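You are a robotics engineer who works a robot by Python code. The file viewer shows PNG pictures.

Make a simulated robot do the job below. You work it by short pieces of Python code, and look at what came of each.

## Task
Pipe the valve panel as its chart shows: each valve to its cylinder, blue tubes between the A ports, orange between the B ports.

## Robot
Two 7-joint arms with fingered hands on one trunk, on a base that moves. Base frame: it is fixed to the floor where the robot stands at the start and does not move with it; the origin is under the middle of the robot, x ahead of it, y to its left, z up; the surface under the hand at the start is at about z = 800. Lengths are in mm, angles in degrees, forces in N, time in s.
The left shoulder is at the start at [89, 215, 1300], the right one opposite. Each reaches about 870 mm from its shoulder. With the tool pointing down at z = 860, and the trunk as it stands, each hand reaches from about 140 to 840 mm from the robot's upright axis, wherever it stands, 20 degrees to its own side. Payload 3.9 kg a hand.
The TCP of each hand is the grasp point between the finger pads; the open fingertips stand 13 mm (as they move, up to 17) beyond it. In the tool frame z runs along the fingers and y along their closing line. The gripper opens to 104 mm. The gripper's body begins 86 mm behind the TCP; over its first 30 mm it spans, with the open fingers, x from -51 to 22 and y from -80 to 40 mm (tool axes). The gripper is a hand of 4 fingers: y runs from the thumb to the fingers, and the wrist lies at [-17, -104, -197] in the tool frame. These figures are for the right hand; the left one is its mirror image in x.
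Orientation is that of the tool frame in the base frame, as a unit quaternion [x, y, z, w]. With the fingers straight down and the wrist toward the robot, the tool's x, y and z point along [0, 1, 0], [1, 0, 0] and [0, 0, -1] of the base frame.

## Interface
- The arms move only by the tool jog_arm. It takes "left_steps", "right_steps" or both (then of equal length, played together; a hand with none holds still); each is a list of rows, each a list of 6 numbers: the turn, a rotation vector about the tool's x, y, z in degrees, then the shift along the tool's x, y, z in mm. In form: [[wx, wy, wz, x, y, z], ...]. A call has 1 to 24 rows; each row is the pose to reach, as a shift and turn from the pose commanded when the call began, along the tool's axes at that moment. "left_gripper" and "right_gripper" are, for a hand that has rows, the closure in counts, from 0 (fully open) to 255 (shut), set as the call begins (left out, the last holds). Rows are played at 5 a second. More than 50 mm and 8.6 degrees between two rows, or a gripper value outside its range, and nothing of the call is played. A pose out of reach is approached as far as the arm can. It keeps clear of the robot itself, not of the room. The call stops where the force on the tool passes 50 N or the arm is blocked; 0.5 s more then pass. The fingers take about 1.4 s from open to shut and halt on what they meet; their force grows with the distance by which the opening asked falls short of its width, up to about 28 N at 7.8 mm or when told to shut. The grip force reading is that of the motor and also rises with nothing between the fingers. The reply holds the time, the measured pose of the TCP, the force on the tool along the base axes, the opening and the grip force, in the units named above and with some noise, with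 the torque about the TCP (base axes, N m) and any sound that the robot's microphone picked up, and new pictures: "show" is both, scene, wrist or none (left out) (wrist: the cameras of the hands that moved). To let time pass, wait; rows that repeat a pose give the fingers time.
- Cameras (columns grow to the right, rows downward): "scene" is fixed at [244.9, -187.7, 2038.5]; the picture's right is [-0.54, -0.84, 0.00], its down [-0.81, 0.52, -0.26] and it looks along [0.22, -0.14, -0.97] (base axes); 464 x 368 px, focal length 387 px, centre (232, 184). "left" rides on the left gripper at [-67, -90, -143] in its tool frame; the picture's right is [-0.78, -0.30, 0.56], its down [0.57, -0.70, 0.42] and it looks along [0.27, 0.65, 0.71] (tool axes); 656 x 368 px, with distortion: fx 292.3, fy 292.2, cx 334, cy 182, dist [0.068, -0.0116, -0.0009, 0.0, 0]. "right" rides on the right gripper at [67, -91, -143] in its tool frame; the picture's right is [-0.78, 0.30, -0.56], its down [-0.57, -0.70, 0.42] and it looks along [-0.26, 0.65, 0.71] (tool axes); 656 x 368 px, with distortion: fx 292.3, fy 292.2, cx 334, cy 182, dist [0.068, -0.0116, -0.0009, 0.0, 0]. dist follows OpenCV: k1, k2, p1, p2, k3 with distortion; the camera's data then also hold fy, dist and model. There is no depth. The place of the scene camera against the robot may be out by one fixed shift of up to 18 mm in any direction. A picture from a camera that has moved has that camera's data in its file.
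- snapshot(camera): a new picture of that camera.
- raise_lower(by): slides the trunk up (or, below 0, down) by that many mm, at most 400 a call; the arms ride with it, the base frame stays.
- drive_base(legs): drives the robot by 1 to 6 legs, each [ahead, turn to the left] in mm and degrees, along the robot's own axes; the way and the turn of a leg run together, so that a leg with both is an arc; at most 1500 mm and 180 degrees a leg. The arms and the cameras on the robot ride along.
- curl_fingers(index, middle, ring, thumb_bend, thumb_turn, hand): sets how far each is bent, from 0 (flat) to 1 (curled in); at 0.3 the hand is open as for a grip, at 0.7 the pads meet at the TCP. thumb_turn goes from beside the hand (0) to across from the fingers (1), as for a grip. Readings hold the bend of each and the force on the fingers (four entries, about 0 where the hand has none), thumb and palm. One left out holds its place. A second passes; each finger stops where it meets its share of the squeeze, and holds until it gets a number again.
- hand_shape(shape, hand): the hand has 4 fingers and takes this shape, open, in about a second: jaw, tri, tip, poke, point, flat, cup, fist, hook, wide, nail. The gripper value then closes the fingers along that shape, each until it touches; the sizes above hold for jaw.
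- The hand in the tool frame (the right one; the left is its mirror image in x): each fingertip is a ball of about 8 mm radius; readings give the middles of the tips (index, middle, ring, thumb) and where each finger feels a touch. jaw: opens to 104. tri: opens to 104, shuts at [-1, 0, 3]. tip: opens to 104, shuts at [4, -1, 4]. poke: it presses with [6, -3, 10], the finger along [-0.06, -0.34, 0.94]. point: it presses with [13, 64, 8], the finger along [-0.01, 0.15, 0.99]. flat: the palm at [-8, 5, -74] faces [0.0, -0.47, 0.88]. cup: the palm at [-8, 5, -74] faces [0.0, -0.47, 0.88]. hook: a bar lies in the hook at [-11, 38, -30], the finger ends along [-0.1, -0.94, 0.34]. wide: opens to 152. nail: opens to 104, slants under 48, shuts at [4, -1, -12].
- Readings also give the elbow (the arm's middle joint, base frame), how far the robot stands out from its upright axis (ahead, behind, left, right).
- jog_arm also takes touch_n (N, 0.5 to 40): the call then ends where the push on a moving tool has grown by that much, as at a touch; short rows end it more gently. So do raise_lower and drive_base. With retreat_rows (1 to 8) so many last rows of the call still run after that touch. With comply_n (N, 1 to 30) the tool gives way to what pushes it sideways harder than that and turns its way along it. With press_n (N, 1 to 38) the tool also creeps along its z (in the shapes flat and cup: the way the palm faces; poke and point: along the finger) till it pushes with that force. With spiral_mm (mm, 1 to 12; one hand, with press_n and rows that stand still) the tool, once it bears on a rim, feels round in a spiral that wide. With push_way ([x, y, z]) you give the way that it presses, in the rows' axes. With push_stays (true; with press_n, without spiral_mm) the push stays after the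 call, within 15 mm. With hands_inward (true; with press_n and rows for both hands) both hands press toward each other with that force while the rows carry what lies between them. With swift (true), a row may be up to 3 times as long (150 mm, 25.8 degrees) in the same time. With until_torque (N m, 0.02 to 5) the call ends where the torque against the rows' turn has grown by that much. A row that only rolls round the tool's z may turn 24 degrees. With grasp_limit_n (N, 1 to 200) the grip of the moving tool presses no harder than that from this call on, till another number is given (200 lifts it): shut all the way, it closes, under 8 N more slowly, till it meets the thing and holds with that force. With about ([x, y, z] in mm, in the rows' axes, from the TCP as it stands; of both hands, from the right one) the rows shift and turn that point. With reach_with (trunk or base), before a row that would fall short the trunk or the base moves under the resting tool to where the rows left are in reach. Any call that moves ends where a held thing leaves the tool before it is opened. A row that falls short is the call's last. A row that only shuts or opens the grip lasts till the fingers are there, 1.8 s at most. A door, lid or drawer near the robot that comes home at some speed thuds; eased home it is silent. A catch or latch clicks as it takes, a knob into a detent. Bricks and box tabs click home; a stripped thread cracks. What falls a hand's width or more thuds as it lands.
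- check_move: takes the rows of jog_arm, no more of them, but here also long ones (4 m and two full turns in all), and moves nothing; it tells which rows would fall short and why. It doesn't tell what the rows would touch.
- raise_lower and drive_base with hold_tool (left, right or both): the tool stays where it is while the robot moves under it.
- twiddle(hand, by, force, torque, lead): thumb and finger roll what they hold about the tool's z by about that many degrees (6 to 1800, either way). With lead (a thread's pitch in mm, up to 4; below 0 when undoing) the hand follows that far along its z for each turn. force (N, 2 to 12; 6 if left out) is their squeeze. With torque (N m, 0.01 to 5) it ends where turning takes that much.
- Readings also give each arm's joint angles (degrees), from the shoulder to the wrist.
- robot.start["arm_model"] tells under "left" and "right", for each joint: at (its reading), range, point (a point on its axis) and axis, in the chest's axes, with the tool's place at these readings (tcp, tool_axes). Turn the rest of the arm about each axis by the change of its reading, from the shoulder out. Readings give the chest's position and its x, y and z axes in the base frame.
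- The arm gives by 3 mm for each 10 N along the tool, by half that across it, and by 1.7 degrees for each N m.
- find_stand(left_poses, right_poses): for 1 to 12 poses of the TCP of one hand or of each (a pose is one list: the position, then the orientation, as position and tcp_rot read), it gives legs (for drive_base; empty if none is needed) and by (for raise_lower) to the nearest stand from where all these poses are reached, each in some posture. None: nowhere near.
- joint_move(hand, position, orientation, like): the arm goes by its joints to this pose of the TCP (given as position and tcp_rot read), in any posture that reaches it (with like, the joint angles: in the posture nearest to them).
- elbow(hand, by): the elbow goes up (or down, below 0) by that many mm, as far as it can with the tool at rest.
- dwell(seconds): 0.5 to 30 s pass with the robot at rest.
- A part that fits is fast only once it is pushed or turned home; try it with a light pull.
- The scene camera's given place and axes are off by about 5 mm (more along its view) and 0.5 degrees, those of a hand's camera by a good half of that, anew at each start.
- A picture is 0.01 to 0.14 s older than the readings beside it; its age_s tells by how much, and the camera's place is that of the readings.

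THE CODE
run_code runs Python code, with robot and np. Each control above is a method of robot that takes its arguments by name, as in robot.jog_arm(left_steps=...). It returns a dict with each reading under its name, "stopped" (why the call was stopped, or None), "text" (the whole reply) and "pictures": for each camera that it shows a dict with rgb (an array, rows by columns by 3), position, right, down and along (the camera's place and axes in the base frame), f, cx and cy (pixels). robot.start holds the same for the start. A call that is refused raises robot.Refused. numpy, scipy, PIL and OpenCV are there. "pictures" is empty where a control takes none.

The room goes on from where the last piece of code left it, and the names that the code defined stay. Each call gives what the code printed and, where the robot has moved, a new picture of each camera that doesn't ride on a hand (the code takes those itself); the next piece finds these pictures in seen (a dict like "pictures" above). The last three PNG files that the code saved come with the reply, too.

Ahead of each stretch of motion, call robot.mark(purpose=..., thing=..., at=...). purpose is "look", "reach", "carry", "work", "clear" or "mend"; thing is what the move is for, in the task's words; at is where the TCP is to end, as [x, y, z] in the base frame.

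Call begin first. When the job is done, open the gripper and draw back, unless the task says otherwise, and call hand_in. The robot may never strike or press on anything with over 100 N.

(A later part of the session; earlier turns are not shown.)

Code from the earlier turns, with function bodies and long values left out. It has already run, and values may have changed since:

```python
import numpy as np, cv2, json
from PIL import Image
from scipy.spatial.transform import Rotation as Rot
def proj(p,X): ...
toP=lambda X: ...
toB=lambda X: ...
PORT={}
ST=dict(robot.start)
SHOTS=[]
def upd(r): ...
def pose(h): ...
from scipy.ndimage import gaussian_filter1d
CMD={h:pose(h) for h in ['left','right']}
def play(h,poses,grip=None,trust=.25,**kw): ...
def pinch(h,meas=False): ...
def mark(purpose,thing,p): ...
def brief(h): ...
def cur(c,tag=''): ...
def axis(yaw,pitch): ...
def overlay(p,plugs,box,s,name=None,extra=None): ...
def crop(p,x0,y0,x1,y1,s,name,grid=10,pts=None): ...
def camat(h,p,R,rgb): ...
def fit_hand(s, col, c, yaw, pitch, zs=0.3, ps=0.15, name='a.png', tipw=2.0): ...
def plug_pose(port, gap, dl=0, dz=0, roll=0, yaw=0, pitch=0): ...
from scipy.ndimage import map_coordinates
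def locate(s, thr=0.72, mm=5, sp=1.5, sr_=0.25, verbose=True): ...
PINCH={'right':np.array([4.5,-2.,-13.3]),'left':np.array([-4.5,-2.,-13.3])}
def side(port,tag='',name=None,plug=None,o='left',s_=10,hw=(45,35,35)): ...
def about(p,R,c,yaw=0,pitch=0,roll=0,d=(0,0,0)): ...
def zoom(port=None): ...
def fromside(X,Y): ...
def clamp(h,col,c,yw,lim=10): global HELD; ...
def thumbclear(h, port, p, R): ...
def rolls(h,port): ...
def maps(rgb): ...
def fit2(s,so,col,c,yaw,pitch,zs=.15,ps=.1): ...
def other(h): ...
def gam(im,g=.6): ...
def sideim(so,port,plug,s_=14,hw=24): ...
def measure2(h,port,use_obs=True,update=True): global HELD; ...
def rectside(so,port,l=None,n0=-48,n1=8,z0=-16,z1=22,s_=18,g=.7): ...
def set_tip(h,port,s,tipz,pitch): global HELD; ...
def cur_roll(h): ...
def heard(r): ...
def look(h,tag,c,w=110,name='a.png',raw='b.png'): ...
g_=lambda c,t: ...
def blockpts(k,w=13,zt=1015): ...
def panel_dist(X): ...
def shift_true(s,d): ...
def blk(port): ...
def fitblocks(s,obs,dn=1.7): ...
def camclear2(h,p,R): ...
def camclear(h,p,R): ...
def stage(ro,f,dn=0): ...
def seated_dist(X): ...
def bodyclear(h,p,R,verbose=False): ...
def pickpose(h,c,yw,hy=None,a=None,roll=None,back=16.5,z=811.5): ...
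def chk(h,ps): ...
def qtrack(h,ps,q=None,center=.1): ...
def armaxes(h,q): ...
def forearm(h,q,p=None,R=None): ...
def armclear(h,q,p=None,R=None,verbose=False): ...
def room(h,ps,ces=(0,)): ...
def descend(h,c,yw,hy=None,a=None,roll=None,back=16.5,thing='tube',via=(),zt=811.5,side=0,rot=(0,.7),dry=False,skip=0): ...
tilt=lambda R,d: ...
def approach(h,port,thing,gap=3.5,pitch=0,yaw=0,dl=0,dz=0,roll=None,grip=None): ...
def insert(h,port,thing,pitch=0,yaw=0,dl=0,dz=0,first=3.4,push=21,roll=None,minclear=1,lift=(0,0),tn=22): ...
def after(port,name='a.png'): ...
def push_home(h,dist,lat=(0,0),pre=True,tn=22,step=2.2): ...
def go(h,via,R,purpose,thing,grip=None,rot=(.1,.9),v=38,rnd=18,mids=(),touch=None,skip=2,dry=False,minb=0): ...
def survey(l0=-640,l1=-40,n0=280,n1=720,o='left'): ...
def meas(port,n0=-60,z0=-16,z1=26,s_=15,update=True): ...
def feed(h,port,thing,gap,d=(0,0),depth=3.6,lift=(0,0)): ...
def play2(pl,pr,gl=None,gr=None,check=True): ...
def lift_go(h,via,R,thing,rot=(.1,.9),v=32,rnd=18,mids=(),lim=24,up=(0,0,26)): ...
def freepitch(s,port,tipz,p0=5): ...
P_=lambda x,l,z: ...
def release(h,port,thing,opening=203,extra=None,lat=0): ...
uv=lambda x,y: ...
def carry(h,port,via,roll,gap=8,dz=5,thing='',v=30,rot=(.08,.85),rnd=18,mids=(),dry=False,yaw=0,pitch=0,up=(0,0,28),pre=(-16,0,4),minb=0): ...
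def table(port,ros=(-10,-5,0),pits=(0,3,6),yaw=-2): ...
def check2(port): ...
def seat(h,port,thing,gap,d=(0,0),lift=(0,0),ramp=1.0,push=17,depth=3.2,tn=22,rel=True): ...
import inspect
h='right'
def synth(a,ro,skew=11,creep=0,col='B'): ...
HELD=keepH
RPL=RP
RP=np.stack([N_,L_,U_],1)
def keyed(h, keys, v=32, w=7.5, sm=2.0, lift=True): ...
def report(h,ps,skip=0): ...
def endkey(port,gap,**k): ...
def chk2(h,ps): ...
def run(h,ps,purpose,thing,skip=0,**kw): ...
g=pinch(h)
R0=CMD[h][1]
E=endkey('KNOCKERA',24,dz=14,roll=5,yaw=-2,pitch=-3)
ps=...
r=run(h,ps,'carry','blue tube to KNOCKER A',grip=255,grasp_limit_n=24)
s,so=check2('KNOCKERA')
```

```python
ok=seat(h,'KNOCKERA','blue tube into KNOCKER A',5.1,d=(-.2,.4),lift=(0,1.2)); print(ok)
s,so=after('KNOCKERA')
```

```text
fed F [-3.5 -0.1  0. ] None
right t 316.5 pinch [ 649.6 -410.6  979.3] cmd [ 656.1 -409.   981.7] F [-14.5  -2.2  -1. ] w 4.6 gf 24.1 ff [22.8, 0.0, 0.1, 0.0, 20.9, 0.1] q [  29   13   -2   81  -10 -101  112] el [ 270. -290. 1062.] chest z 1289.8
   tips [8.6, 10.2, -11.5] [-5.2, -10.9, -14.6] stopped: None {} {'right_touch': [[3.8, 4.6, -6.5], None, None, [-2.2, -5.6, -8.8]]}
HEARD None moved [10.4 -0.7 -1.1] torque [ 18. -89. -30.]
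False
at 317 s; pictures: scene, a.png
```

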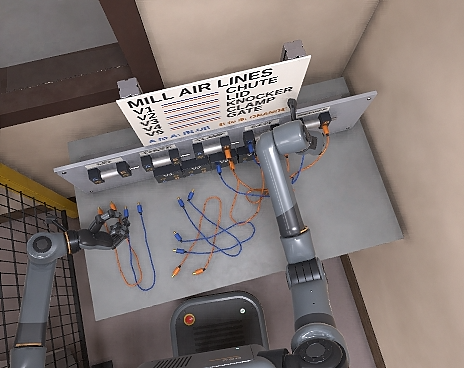

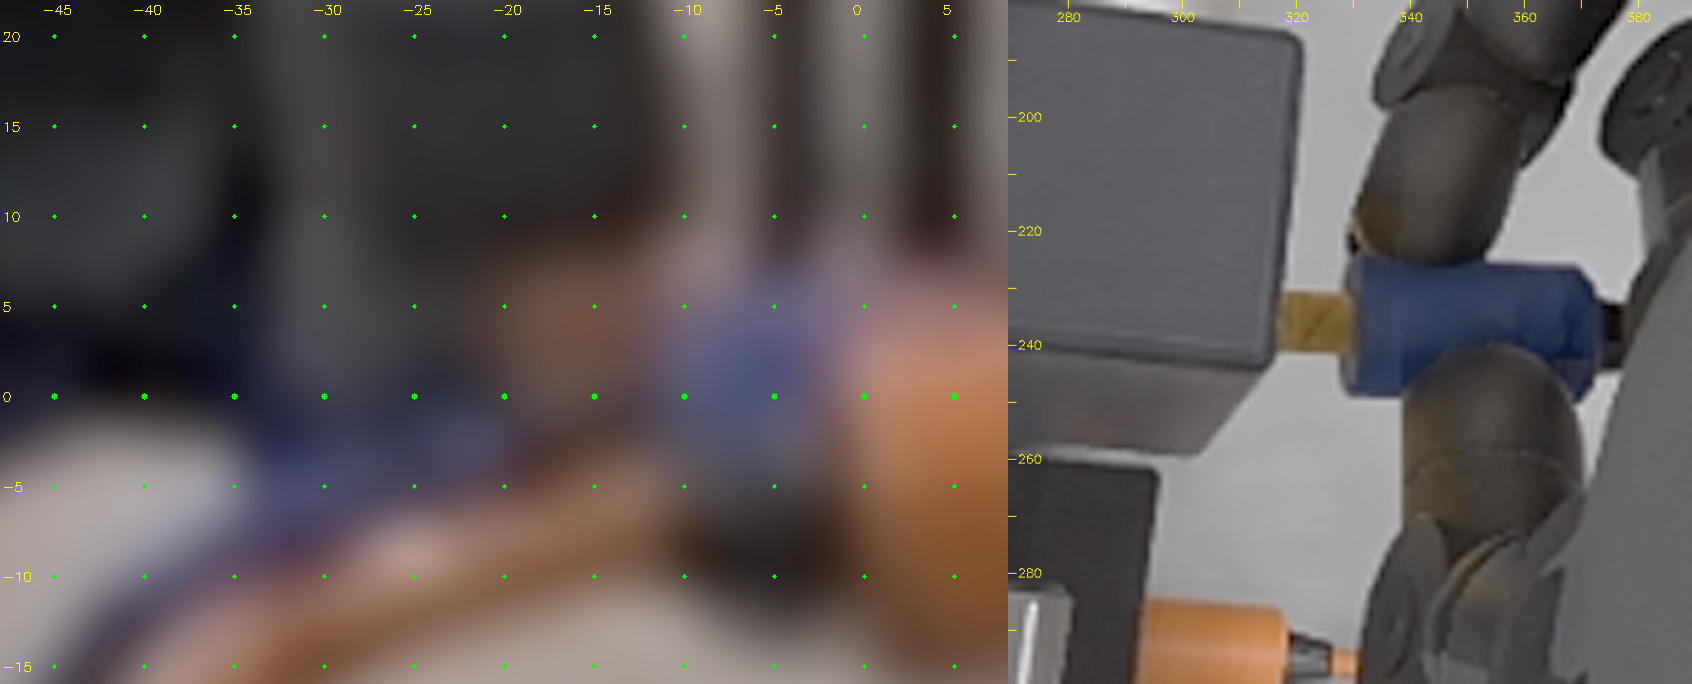

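```python
s=cur(h,'stuck'); locate(s); pt,Rt=s['true']; P=PORT['KNOCKERA']
for z0,p0,zs,ps_ in((0,0,.01,.01),(0,3,3,3),(0,8,3,3),(-1,0,3,3),(0,-4,3,3),(1.5,3,3,3)):
    c,y,pi=fit2(s,None,'B',P+[-8,0,z0],4,p0,zs=zs,ps=ps_); print((c-P).round(2),round(y,1),round(pi,1),'tip',(c+11*axis(y,pi)[:,0]-P).round(2))
for t in ST['right_touch']:
    if t: print('touch',(pt+Rt@np.array(t)-P).round(1))
c,y,pi=fit2(s,None,'B',P+[-8,0,0],4,3,zs=1,ps=.3)
Image.fromarray(gam(overlay(s['pk'],[(c,y,pi)],[290,190,400,290],9,None,extra=proj(s['pk'],toB(P))))).save('a.png')
print(toP(s['pk']['position'])-P)
sc=cur('scene','stuck'); Image.fromarray(gam(crop(sc['p'],200,110,350,240,7,None),.8)).save('c.png')
so=cur('left','x'); locate(so,thr=.75,verbose=False);Image.fromarray(gam(crop(so['p'],320,200,450,320,8,None))[::-1,::-1]).save('b.png')
```

```text
locate [0. 0. 0. 0. 0. 0.] {}
[ -9.37  -1.55 -16.02] -3.8 -32.3 tip [ -0.09  -2.16 -21.89]
[-5.8   1.95 -0.01] 2.9 3.0 tip [5.17 2.5  0.57]
[-6.13  1.89 -0.01] 4.4 8.0 tip [4.73 2.72 1.52]
[-5.73  1.78 -1.  ] 2.1 -0.0 tip [ 5.26  2.17 -1.01]
[-5.51  2.02 -0.  ] 0.9 -4.0 tip [ 5.46  2.2  -0.77]
[-5.62  2.27  1.49] 2.8 3.0 tip [5.35 2.8  2.07]
touch [-9.7 -3.5 -3.8]
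touch [-13.    7.7  -0.7]
[ 22.43  36.31 164.61]
at 317 s; pictures: a.png, c.png, b.png
```

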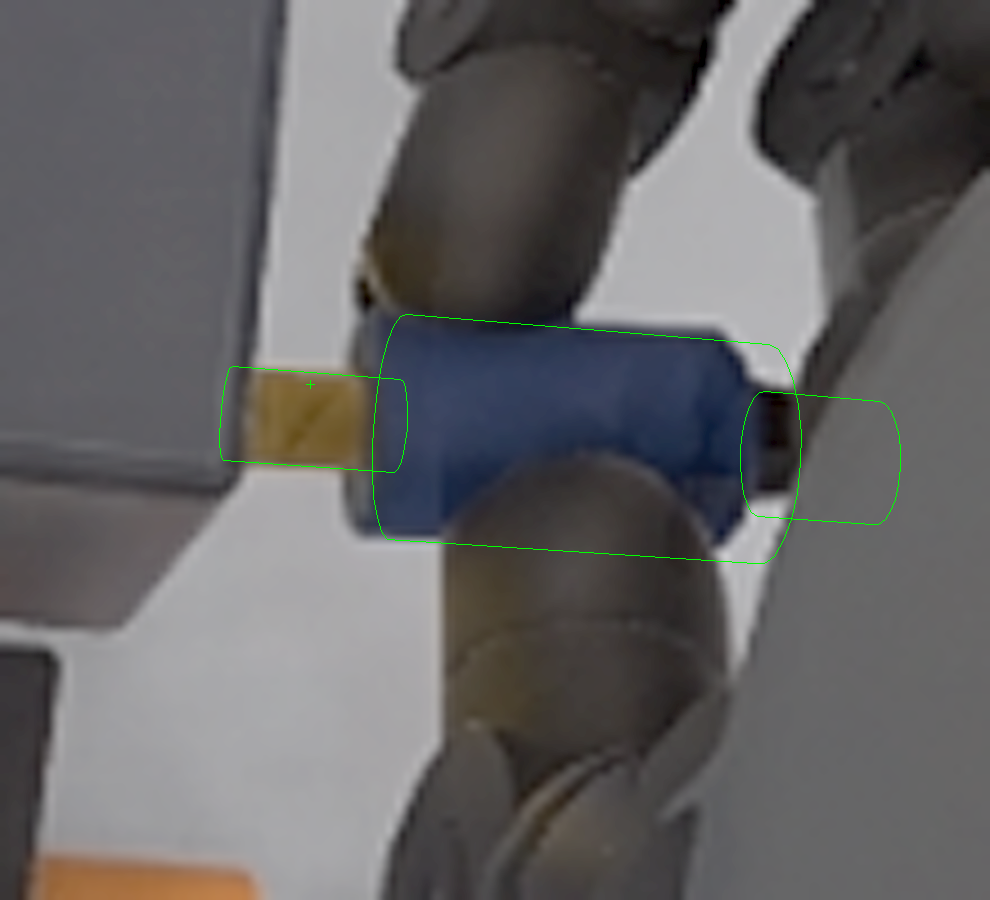

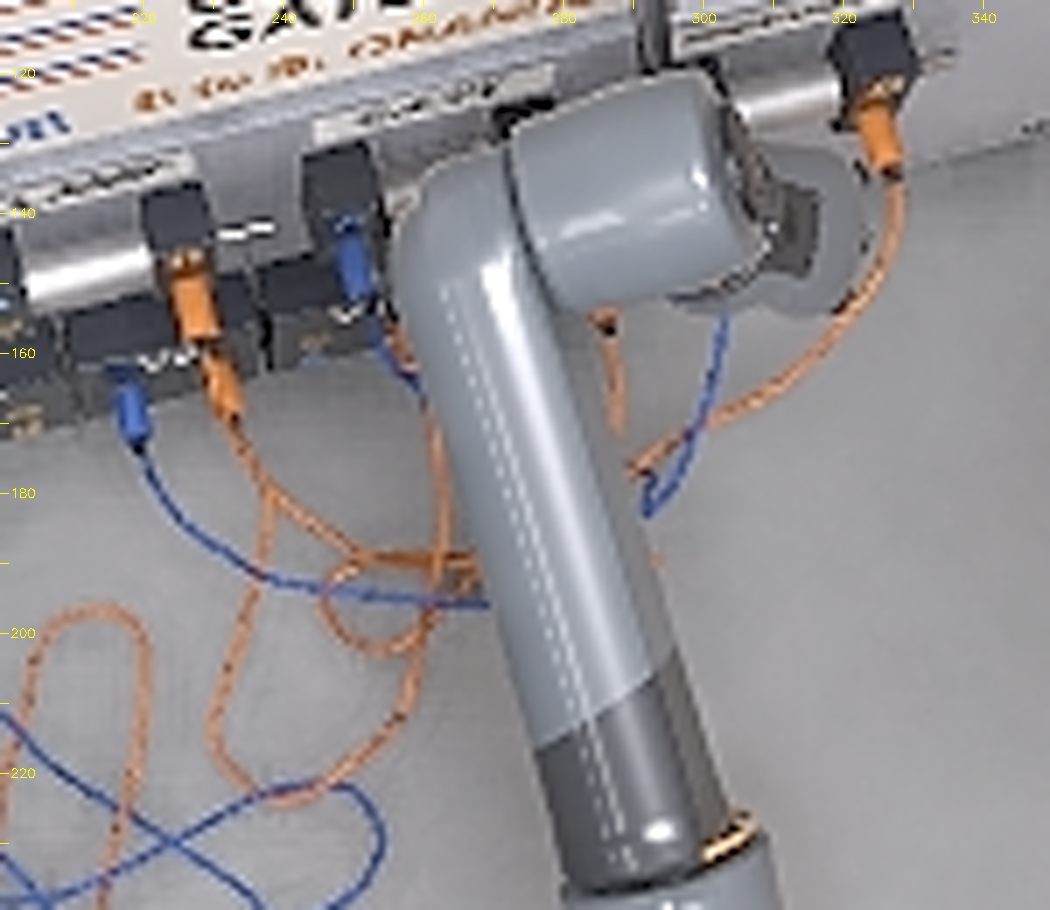

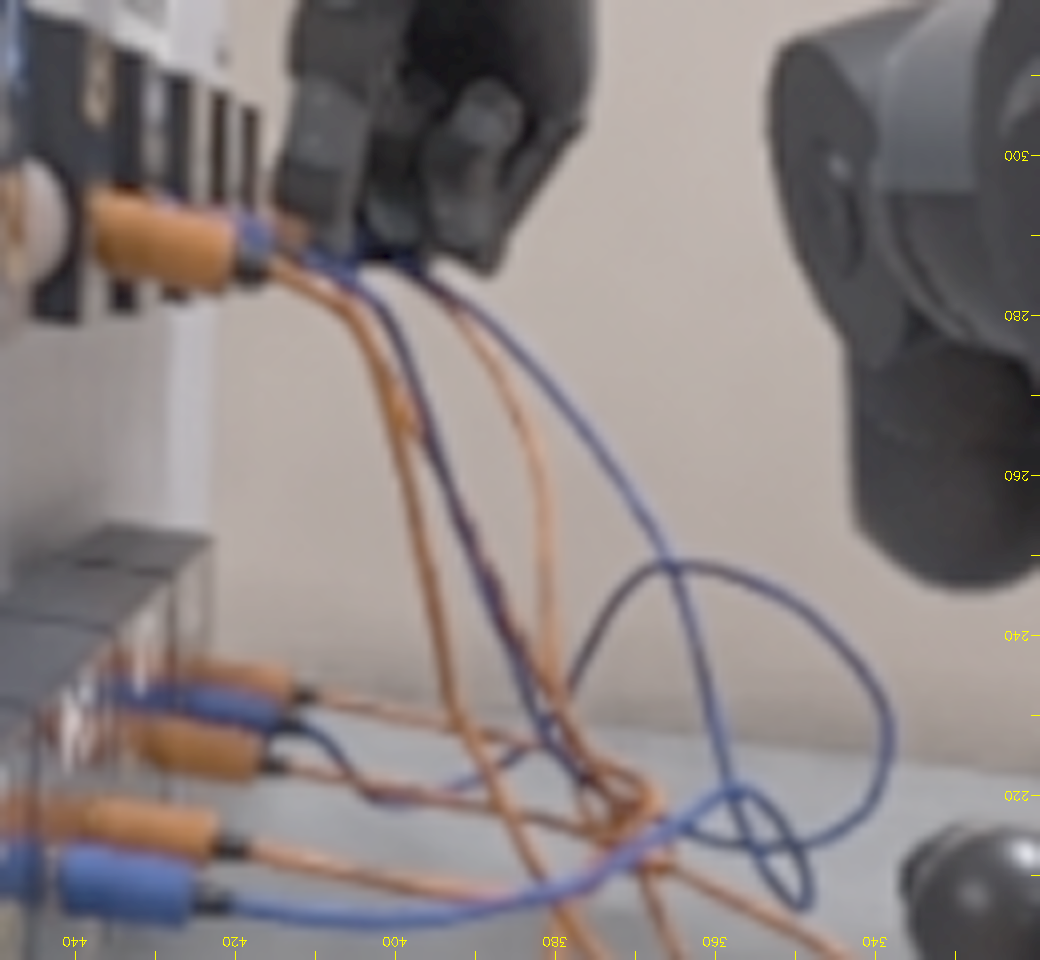

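```python
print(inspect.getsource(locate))
p,R=CMD[h]; pm0=pose(h)
mark('mend','blue tube to KNOCKER A',p+[-32,0,12])
r=play(h,[(p+np.array(d,float),R) for d in([-4,0,-.5],[-9,0,-1.2],[-15,0,0],[-23,0,5],[-29,0,10],[-32,0,12])],trust=0); brief(h)
s=cur(h,'back'); locate(s); pt,Rt=s['true']
c,y,pi=fit_hand(s,'B',PORT['KNOCKERA']+[-35,1,13],2,2,zs=.5,ps=.3,name='a.png'); print(c-PORT['KNOCKERA'],y,pi)
so=cur('left','x',); print(locate(so,thr=.75,verbose=False)); Image.fromarray(rectside(so,'KNOCKERA',n0=-70,n1=30,z0=-15,z1=48,s_=11)).save('b.png')
```

```text
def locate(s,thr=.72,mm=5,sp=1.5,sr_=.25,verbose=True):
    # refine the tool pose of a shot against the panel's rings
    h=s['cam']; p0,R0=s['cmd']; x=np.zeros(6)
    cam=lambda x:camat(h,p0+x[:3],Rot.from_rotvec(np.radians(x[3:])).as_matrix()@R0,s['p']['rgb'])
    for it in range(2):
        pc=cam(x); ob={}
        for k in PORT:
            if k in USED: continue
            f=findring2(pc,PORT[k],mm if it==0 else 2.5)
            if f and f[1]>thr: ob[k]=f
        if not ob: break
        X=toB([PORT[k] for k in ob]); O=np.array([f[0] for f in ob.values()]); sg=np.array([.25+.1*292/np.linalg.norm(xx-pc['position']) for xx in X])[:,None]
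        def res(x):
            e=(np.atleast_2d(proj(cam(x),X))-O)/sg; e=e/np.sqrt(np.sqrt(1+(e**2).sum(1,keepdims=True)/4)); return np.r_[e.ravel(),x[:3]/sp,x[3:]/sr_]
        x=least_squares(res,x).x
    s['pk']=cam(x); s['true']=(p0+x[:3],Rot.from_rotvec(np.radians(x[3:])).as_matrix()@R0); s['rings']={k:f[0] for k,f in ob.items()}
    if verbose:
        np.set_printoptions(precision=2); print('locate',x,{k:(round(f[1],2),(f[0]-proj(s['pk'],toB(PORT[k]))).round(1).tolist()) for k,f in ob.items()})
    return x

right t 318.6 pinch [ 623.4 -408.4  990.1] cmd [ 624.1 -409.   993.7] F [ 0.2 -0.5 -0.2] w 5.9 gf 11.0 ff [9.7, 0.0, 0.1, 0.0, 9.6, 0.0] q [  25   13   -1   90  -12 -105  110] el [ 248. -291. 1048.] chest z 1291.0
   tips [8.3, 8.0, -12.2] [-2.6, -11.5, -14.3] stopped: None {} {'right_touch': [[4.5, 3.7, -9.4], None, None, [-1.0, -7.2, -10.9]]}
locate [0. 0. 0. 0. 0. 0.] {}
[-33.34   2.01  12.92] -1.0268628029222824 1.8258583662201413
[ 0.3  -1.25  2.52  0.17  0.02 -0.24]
at 319 s; pictures: scene, a.png, b.png
```

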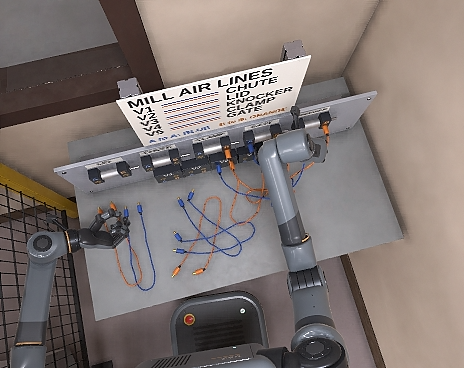

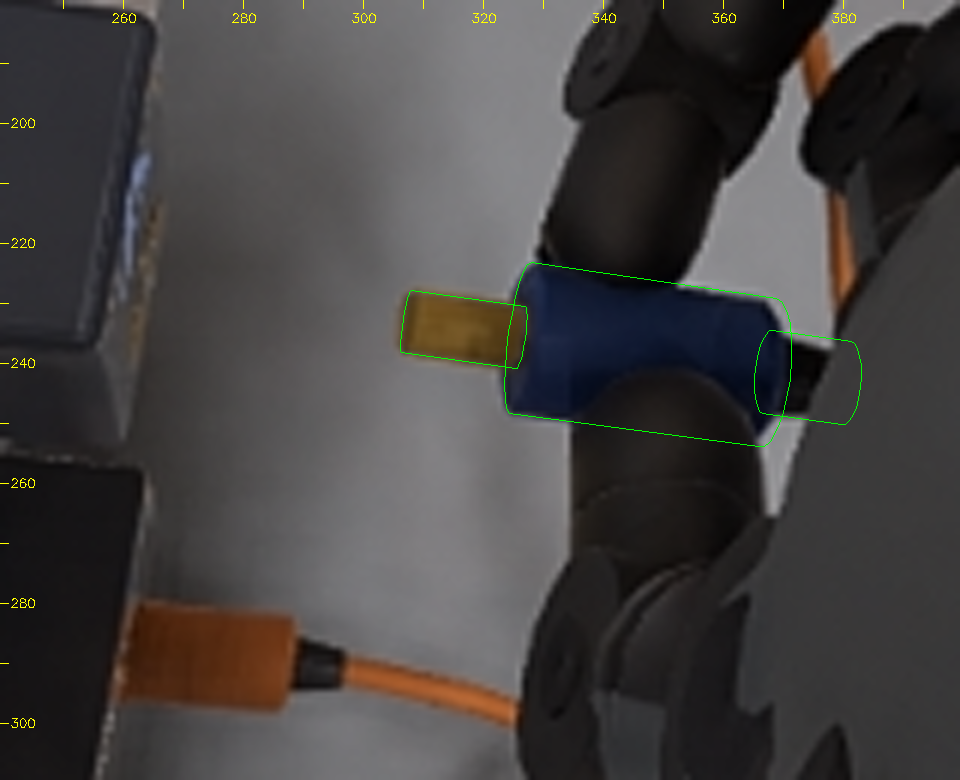

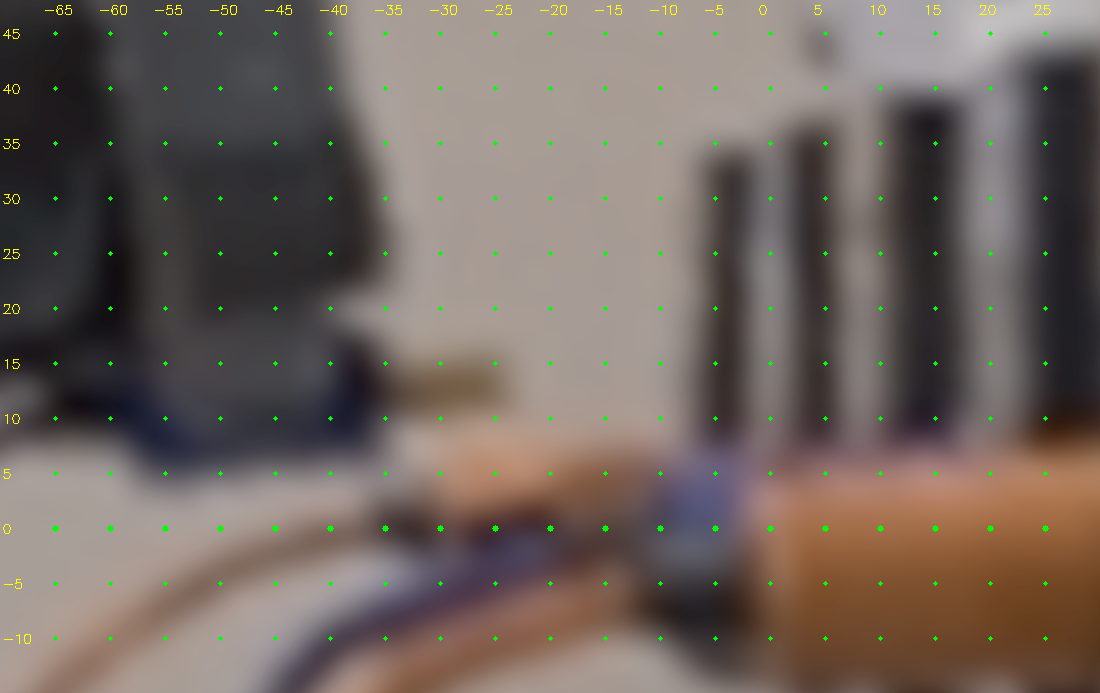

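```python
# block top above ring centre, from the observer
pk=so['pk']; g_img=cv2.cvtColor(pk['rgb'],cv2.COLOR_RGB2GRAY).astype(float)
for k in['LIDB','CHUTEA','CHUTEB','CLAMPA','CLAMPB','GATEA','GATEB','KNOCKERA','KNOCKERB']:
    P=PORT[k]; out=[]
    for dn in(4,5.5,7):
        zz=np.arange(26,46,.1); q=proj(pk,toB(P+np.c_[zz*0+dn,zz*0+13,zz])); v=map_coordinates(g_img,[q[:,1],q[:,0]],order=3,mode='nearest'); d=np.clip(np.gradient(gaussian_filter1d(v,3)),0,None)**3
        out.append((zz*d).sum()/max(d.sum(),1e-9))
    rr=so['rings'].get(k); print(k,np.round(out,1),None if rr is None else (rr-proj(pk,toB(P))).round(2))
pm,Rm=pose(h); pc=camat(h,pm,Rm,s['p']['rgb']); P=PORT['KNOCKERA']
t=np.linspace(0,2*np.pi,16,endpoint=False); X=np.vstack([P+np.c_[t*0,8.2*np.cos(t),8.2*np.sin(t)],P,P+[1.7,13,35.5],P+[1.7,-13,35.5],PORT['GATEB']+[-24.5,0,-.5],PORT['GATEB']+[1.7,-13,35.5]])
Image.fromarray(gam(crop(s['p'],235,165,345,305,8,None,pts=proj(pc,toB(X))))).save('a.png')
Image.fromarray(gam(crop(s['p'],235,165,345,305,8,None))).save('b.png')
print(toP(pc['position'])-P)
```

```text
LIDB [28.  28.5 30.5] [0.03 0.09]
CHUTEA [37.3 35.8 35.8] [-0.05  0.32]
CHUTEB [38.  36.1 37.6] [-0.09  0.25]
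CLAMPA [36.1 36.1 36. ] [-0.06 -0.17]
CLAMPB [36.2 36.4 36.3] None
GATEA [36.2 36.4 36.6] None
GATEB [36.1 36.1 36.6] None
KNOCKERA [37.7 36.4 34. ] None
KNOCKERB [36.9 37.  38.2] None
[ -9.27  37.91 172.65]
at 319 s; pictures: a.png, b.png
```

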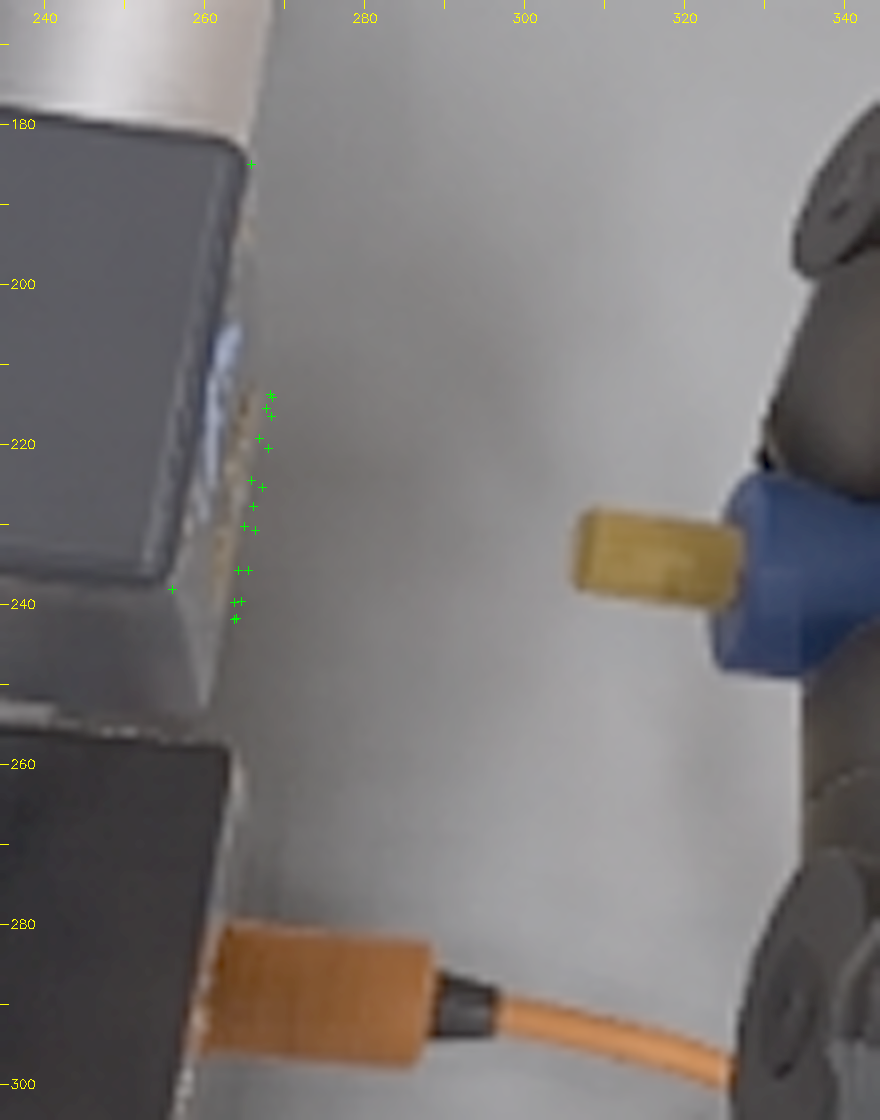

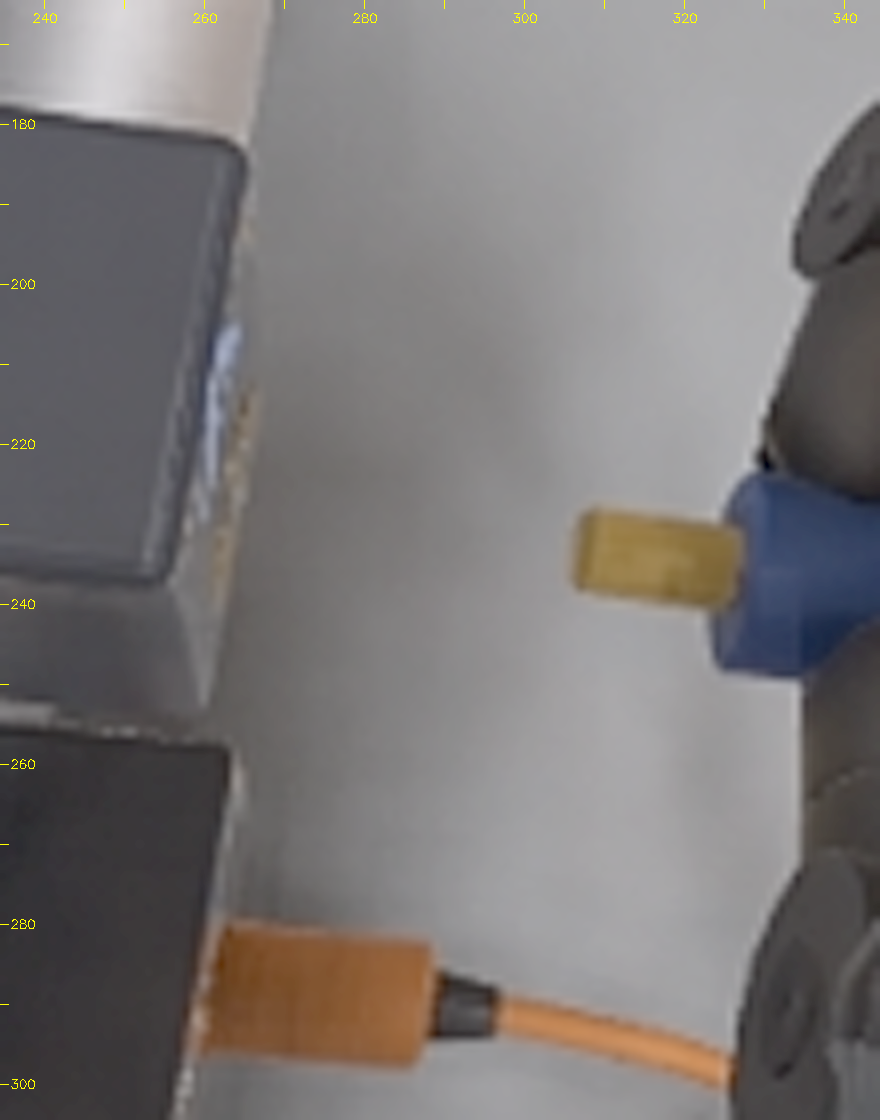

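```python
sh=[x for x in SHOTS if x['cam']=='right'][-5:]; print([x['tag'] for x in sh])
ims=[]
for x in sh[:]:
    pm=toP(x['pos']); print(x['tag'],pm.round(1),x['cmd'][0].round(1))
for x,u0 in((sh[0],235),(sh[1],245),(sh[3],285),(sh[4],235)):
    pm=toP(x['pos']); Rm=RP.T@Rot.from_quat(x['quat']).as_matrix(); pc=camat(h,pm,Rm,x['p']['rgb'])
    print(x['tag'],np.degrees(Rot.from_matrix(Rm@x['cmd'][1].T).as_rotvec()).round(2),(toP(pc['position'])-P).round(1))
    X=np.vstack([P+[0,8.2,0],P+[0,-8.2,0],P,P+[1.7,13,36.1],P+[1.7,-13,36.1],P+[1.7,13,-15]])
    ims.append(gam(crop(x['p'],u0,170,u0+60,265,8,None,pts=proj(pc,toB(X)))))
Image.fromarray(np.hstack(ims)).save('a.png')
```

```text
['at KNOCKERA', 'at KNOCKERA', 'pushed', 'stuck', 'back']
at KNOCKERA [ 615.4 -406.3  981.5] [ 613.5 -407.2  982.8]
at KNOCKERA [ 631.5 -407.5  963.9] [ 631.4 -407.8  966. ]
pushed [ 650.  -408.7  965.3] [ 656.7 -407.   967.6]
stuck [ 650.  -408.7  965.3] [ 656.7 -407.   967.6]
back [ 623.9 -406.5  976.1] [ 624.7 -407.   979.6]
at KNOCKERA [-0.11  0.13  0.22] [-25.9  46.9 177.4]
at KNOCKERA [-0.33  0.41  0.21] [ -1.6  36.9 160.5]
stuck [-0.29  0.55  0.01] [ 17.5  35.5 161.8]
back [-0.33  0.41  0.21] [ -9.3  37.9 172.7]
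at 319 s; pictures: a.png
```

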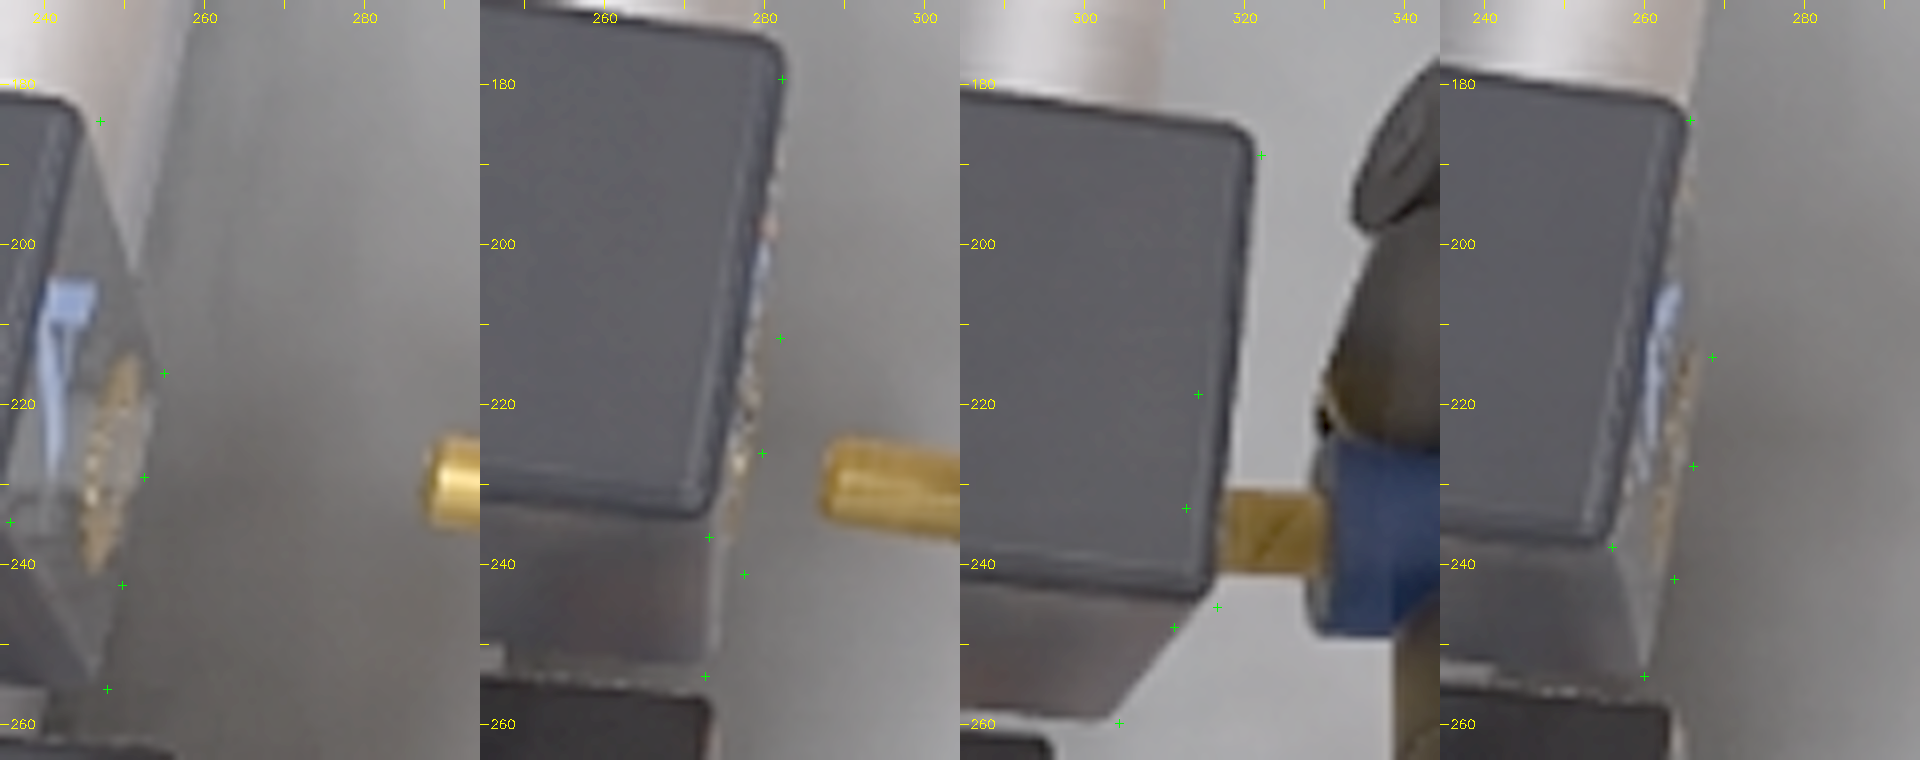

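```python
PORT['KNOCKERA']=PORT['KNOCKERA']+[0,-1.1,0]; P=PORT['KNOCKERA']
def usemeas(s):
    pm=toP(s['pos']); Rm=RP.T@Rot.from_quat(s['quat']).as_matrix(); s['cmd']=(pm,Rm); locate(s,verbose=False); return s
usemeas(s); pt,Rt=s['true']
c,y,pi=fit2(s,None,'B',np.array([P[0]-34.5,P[1]+3,P[2]+12.7-.7]),-1,3.7,zs=5,ps=5); print(c-P,y,pi)
A0=Rt@HELD['A']; y0=np.degrees(np.arctan2(A0[1,0],A0[0,0])); p0=np.degrees(np.arcsin(A0[2,0]))
HELD=dict(HELD,c=Rt.T@(c-pt),A=Rt.T@axis(y,pi)@axis(y0,p0).T@A0); CMD[h]=(pt.copy(),Rt.copy())
print('pinch in plug axes',HELD['A'].T@(PINCH[h]-HELD['c']))
for ya in(-2,-5): bodyclear(h,*plug_pose('KNOCKERA',-11,roll=cur_roll(h),yaw=ya,pitch=2),True)
def blockcheck(port,s,name='c.png'):
    P=PORT[port]; usemeas(s); pt,Rt=s['true']; A=Rt@HELD['A']; c0=pt+Rt@HELD['c']
    c,y,pi=fit2(s,None,HELD['col'],c0,np.degrees(np.arctan2(A[1,0],A[0,0])),np.degrees(np.arcsin(A[2,0])),zs=5,ps=5); tip=c+11*axis(y,pi)[:,0]
    print('by measured pose: tip-port',(tip-P).round(2),'yaw %.1f'%y)
    X=np.vstack([P+[1.7,8.2,0],P+[1.7,-8.2,0],P+[1.7,0,0],P+[1.7,13,36.1],P+[1.7,-13,36.1]])
    u=int(proj(s['pk'],toB(P))[0])
    Image.fromarray(gam(overlay(s['pk'],[(c,y,pi)],[u-25,168,u+95,268],9,None,extra=proj(s['pk'],toB(X))))).save(name)
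```

```text
[-33.81   4.29  12.  ] -0.6654188421419011 3.699244510251322
pinch in plug axes [-8.62 -1.33  1.69]
plugs iPIP 17 | panel thD 1 | bench rPIP 170 | cam-plugs 156 cam-panel -8 wrist [ 606. -339. 1169.]
plugs iPIP 19 | panel thD 0 | bench rPIP 170 | cam-plugs 156 cam-panel -10 wrist [ 610. -336. 1169.]
at 319 s; pictures: none, as the robot has not moved
```

```python
for ro in(20,25,28): print(ro,end=' '); bodyclear(h,*plug_pose('KNOCKERA',-9,roll=ro,yaw=-2,pitch=1.5),True)
print(chk(h,[plug_pose('KNOCKERA',g_,roll=26,yaw=-2,pitch=1.5) for g_ in(4,-9)]))
approach(h,'KNOCKERA','blue tube to KNOCKER A',gap=4,pitch=1.5,yaw=-2,dl=0,dz=0,roll=26)
s=cur(h,'pre'); blockcheck('KNOCKERA',s,'a.png')
so=cur('left','x',); locate(so,thr=.75,verbose=False); Image.fromarray(rectside(so,'KNOCKERA',n0=-60,n1=20,z0=-20,z1=40,s_=11)).save('b.png')
```

```text
20 plugs iP 13 | panel thIP 2 | bench iDIP 165 | cam-plugs 170 cam-panel 1 wrist [ 604. -382. 1180.]
25 plugs iP 9 | panel thIP 0 | bench iDIP 163 | cam-plugs 169 cam-panel 18 wrist [ 603. -400. 1182.]
28 plugs iP 7 | panel thIP -0 | bench iDIP 161 | cam-plugs 166 cam-panel 28 wrist [ 603. -410. 1182.]
every row is in reach
right t 320.1 pinch [ 643.4 -410.9  978.8] cmd [ 642.3 -412.4  977.5] F [-1.1  0.1 -0.8] w 5.9 gf 10.6 ff [9.8, 0.0, 0.1, 0.0, 9.4, 0.0] q [  32   13    9   80    3 -106  107] el [ 277. -296. 1069.] chest z 1288.3
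   tips [8.3, 8.0, -12.2] [-2.6, -11.5, -14.3] stopped: None {} {'right_touch': [[5.3, 4.2, -8.6], None, None, [-0.4, -7.2, -11.0]]}
by measured pose: tip-port [-2.7  1.7  1.3] yaw -1.2
at 320 s; pictures: scene, a.png, b.png
```

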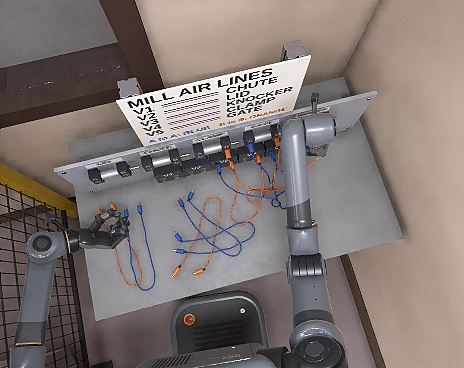

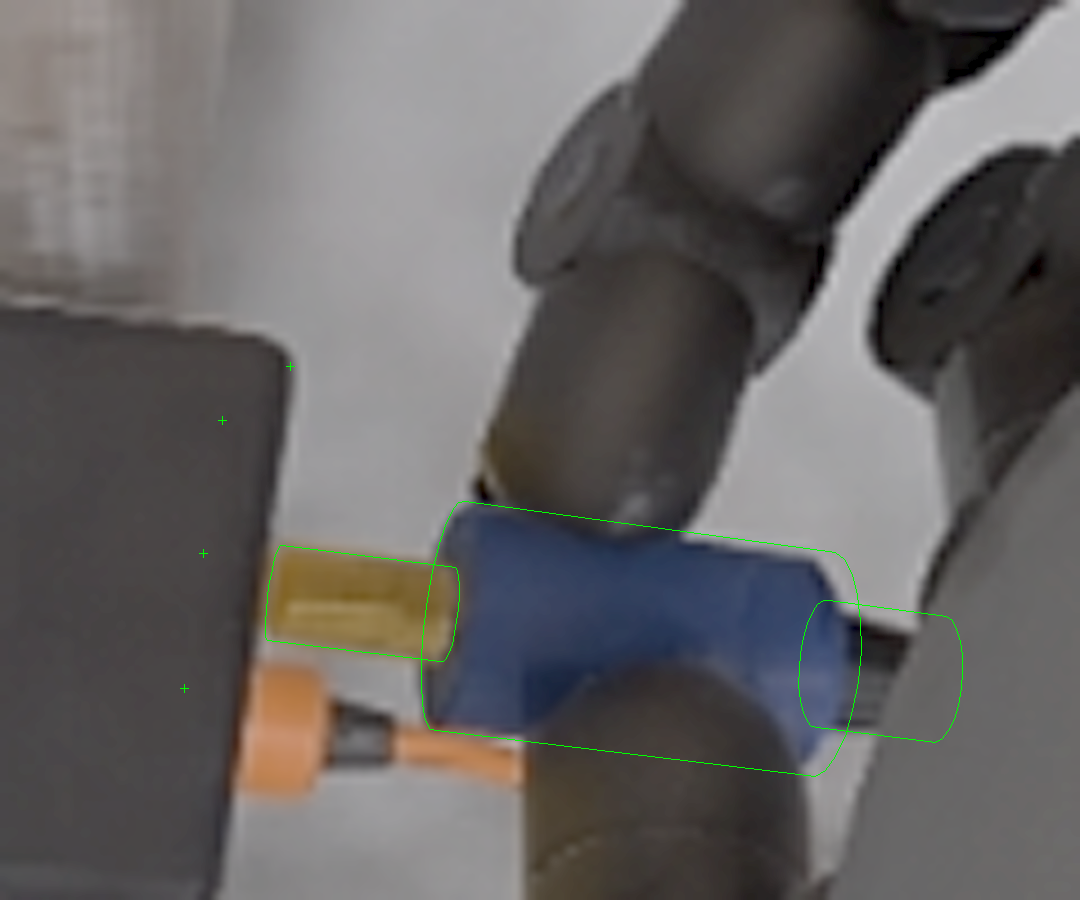

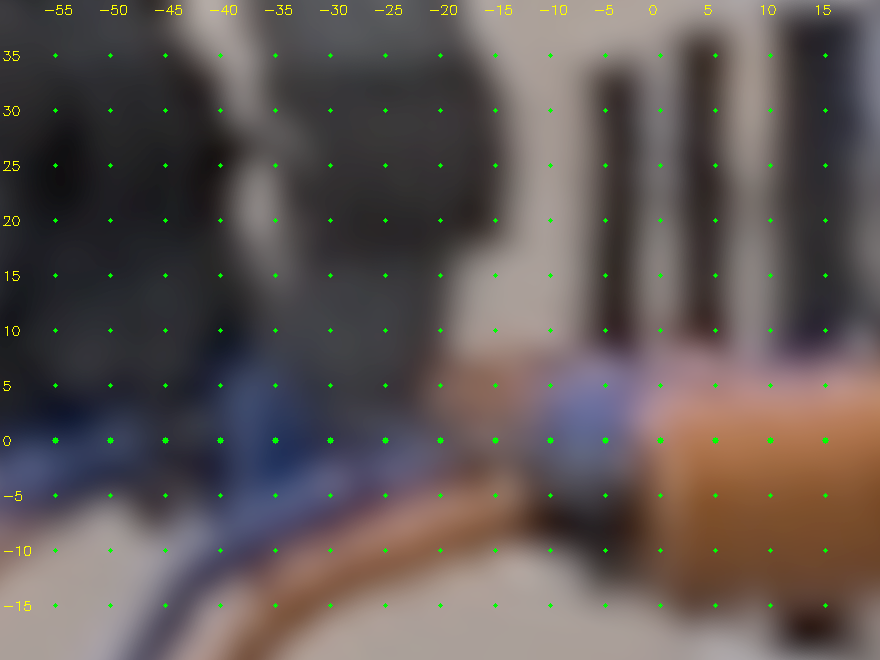

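```python
def blockl(port,s,verbose=True):
    # l of the two top edges of a cylinder block, as seen by the shot, against the port
    P=PORT[port]; pk=s['pk']; im=gam(pk['rgb']).astype(float).mean(2); out=[]
    ll=np.arange(-19,19.01,.1); nn=np.arange(-6,18,.1)
    X=P+np.stack(np.broadcast_arrays(nn[::-1,None],ll[None,::-1],36.1),-1).reshape(-1,3); q=proj(pk,toB(X)).astype(np.float32)
    I=cv2.remap(gam(pk['rgb']),q[:,0].reshape(len(nn),-1),q[:,1].reshape(len(nn),-1),cv2.INTER_CUBIC); I=cv2.resize(I,None,fx=3,fy=3,interpolation=cv2.INTER_CUBIC)
    for l in range(-18,19):
        x=int((19-l)*30+1); cv2.line(I,(x,0),(x,14 if l%5 else 30),(0,255,0),1)
        if l%5==0: cv2.putText(I,str(l),(x-10,46),0,.5,(255,255,0),1)
        for n in(0,5,10): cv2.circle(I,(x,int((17.9-n)*30+1)),2 if l%5==0 else 1,(0,255,0),-1)
    return I
Image.fromarray(blockl('KNOCKERA',s)).save('a.png')
print(toP(s['pk']['position'])-P)
```

```text
[ 14.9 -16.6 163.6]
at 320 s; pictures: a.png
```

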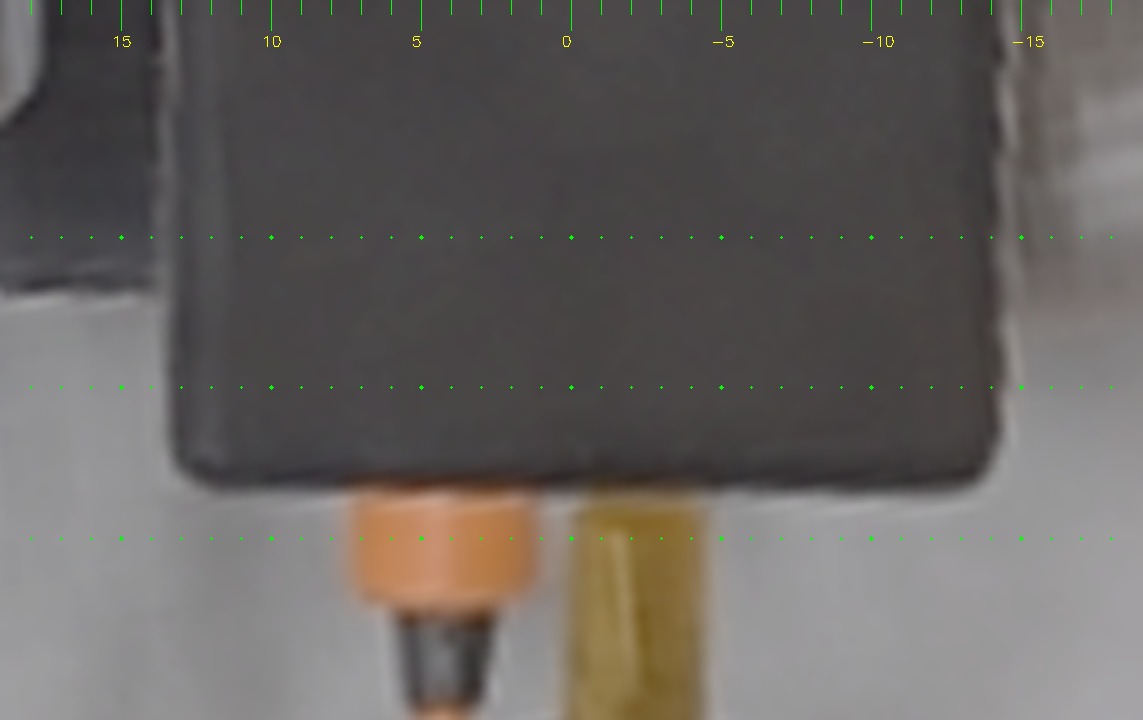

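```python
p,R=CMD[h]; o=np.array([0,-2.0,-.7]); mark('work','blue tube into KNOCKER A',p+[11,-2,-.7])
r=play(h,[(p+o+[x,0,0],R) for x in(0,1.5,3.2,4.9,6.6,8.3)],touch_n=3,trust=0); brief(h)
s=cur(h,'fed'); blockcheck('KNOCKERA',s,'a.png'); Image.fromarray(blockl('KNOCKERA',s)).save('b.png')
```

```text
right t 321.8 pinch [ 650.2 -414.3  977.5] cmd [ 650.6 -414.4  976.8] F [-1.8 -0.8 -1.1] w 5.8 gf 18.8 ff [9.6, 0.0, 0.0, 0.0, 8.8, 0.0] q [  34   13    9   78    3 -105  107] el [ 285. -296. 1075.] chest z 1288.3
   tips [8.3, 8.0, -12.2] [-4.5, -11.6, -14.0] stopped: None {} {'right_touch': [[5.8, 4.2, -8.6], None, None, [-1.0, -6.3, -9.5]]}
by measured pose: tip-port [ 0.5 -0.3 -0. ] yaw 4.6
at 322 s; pictures: scene, a.png, b.png
```

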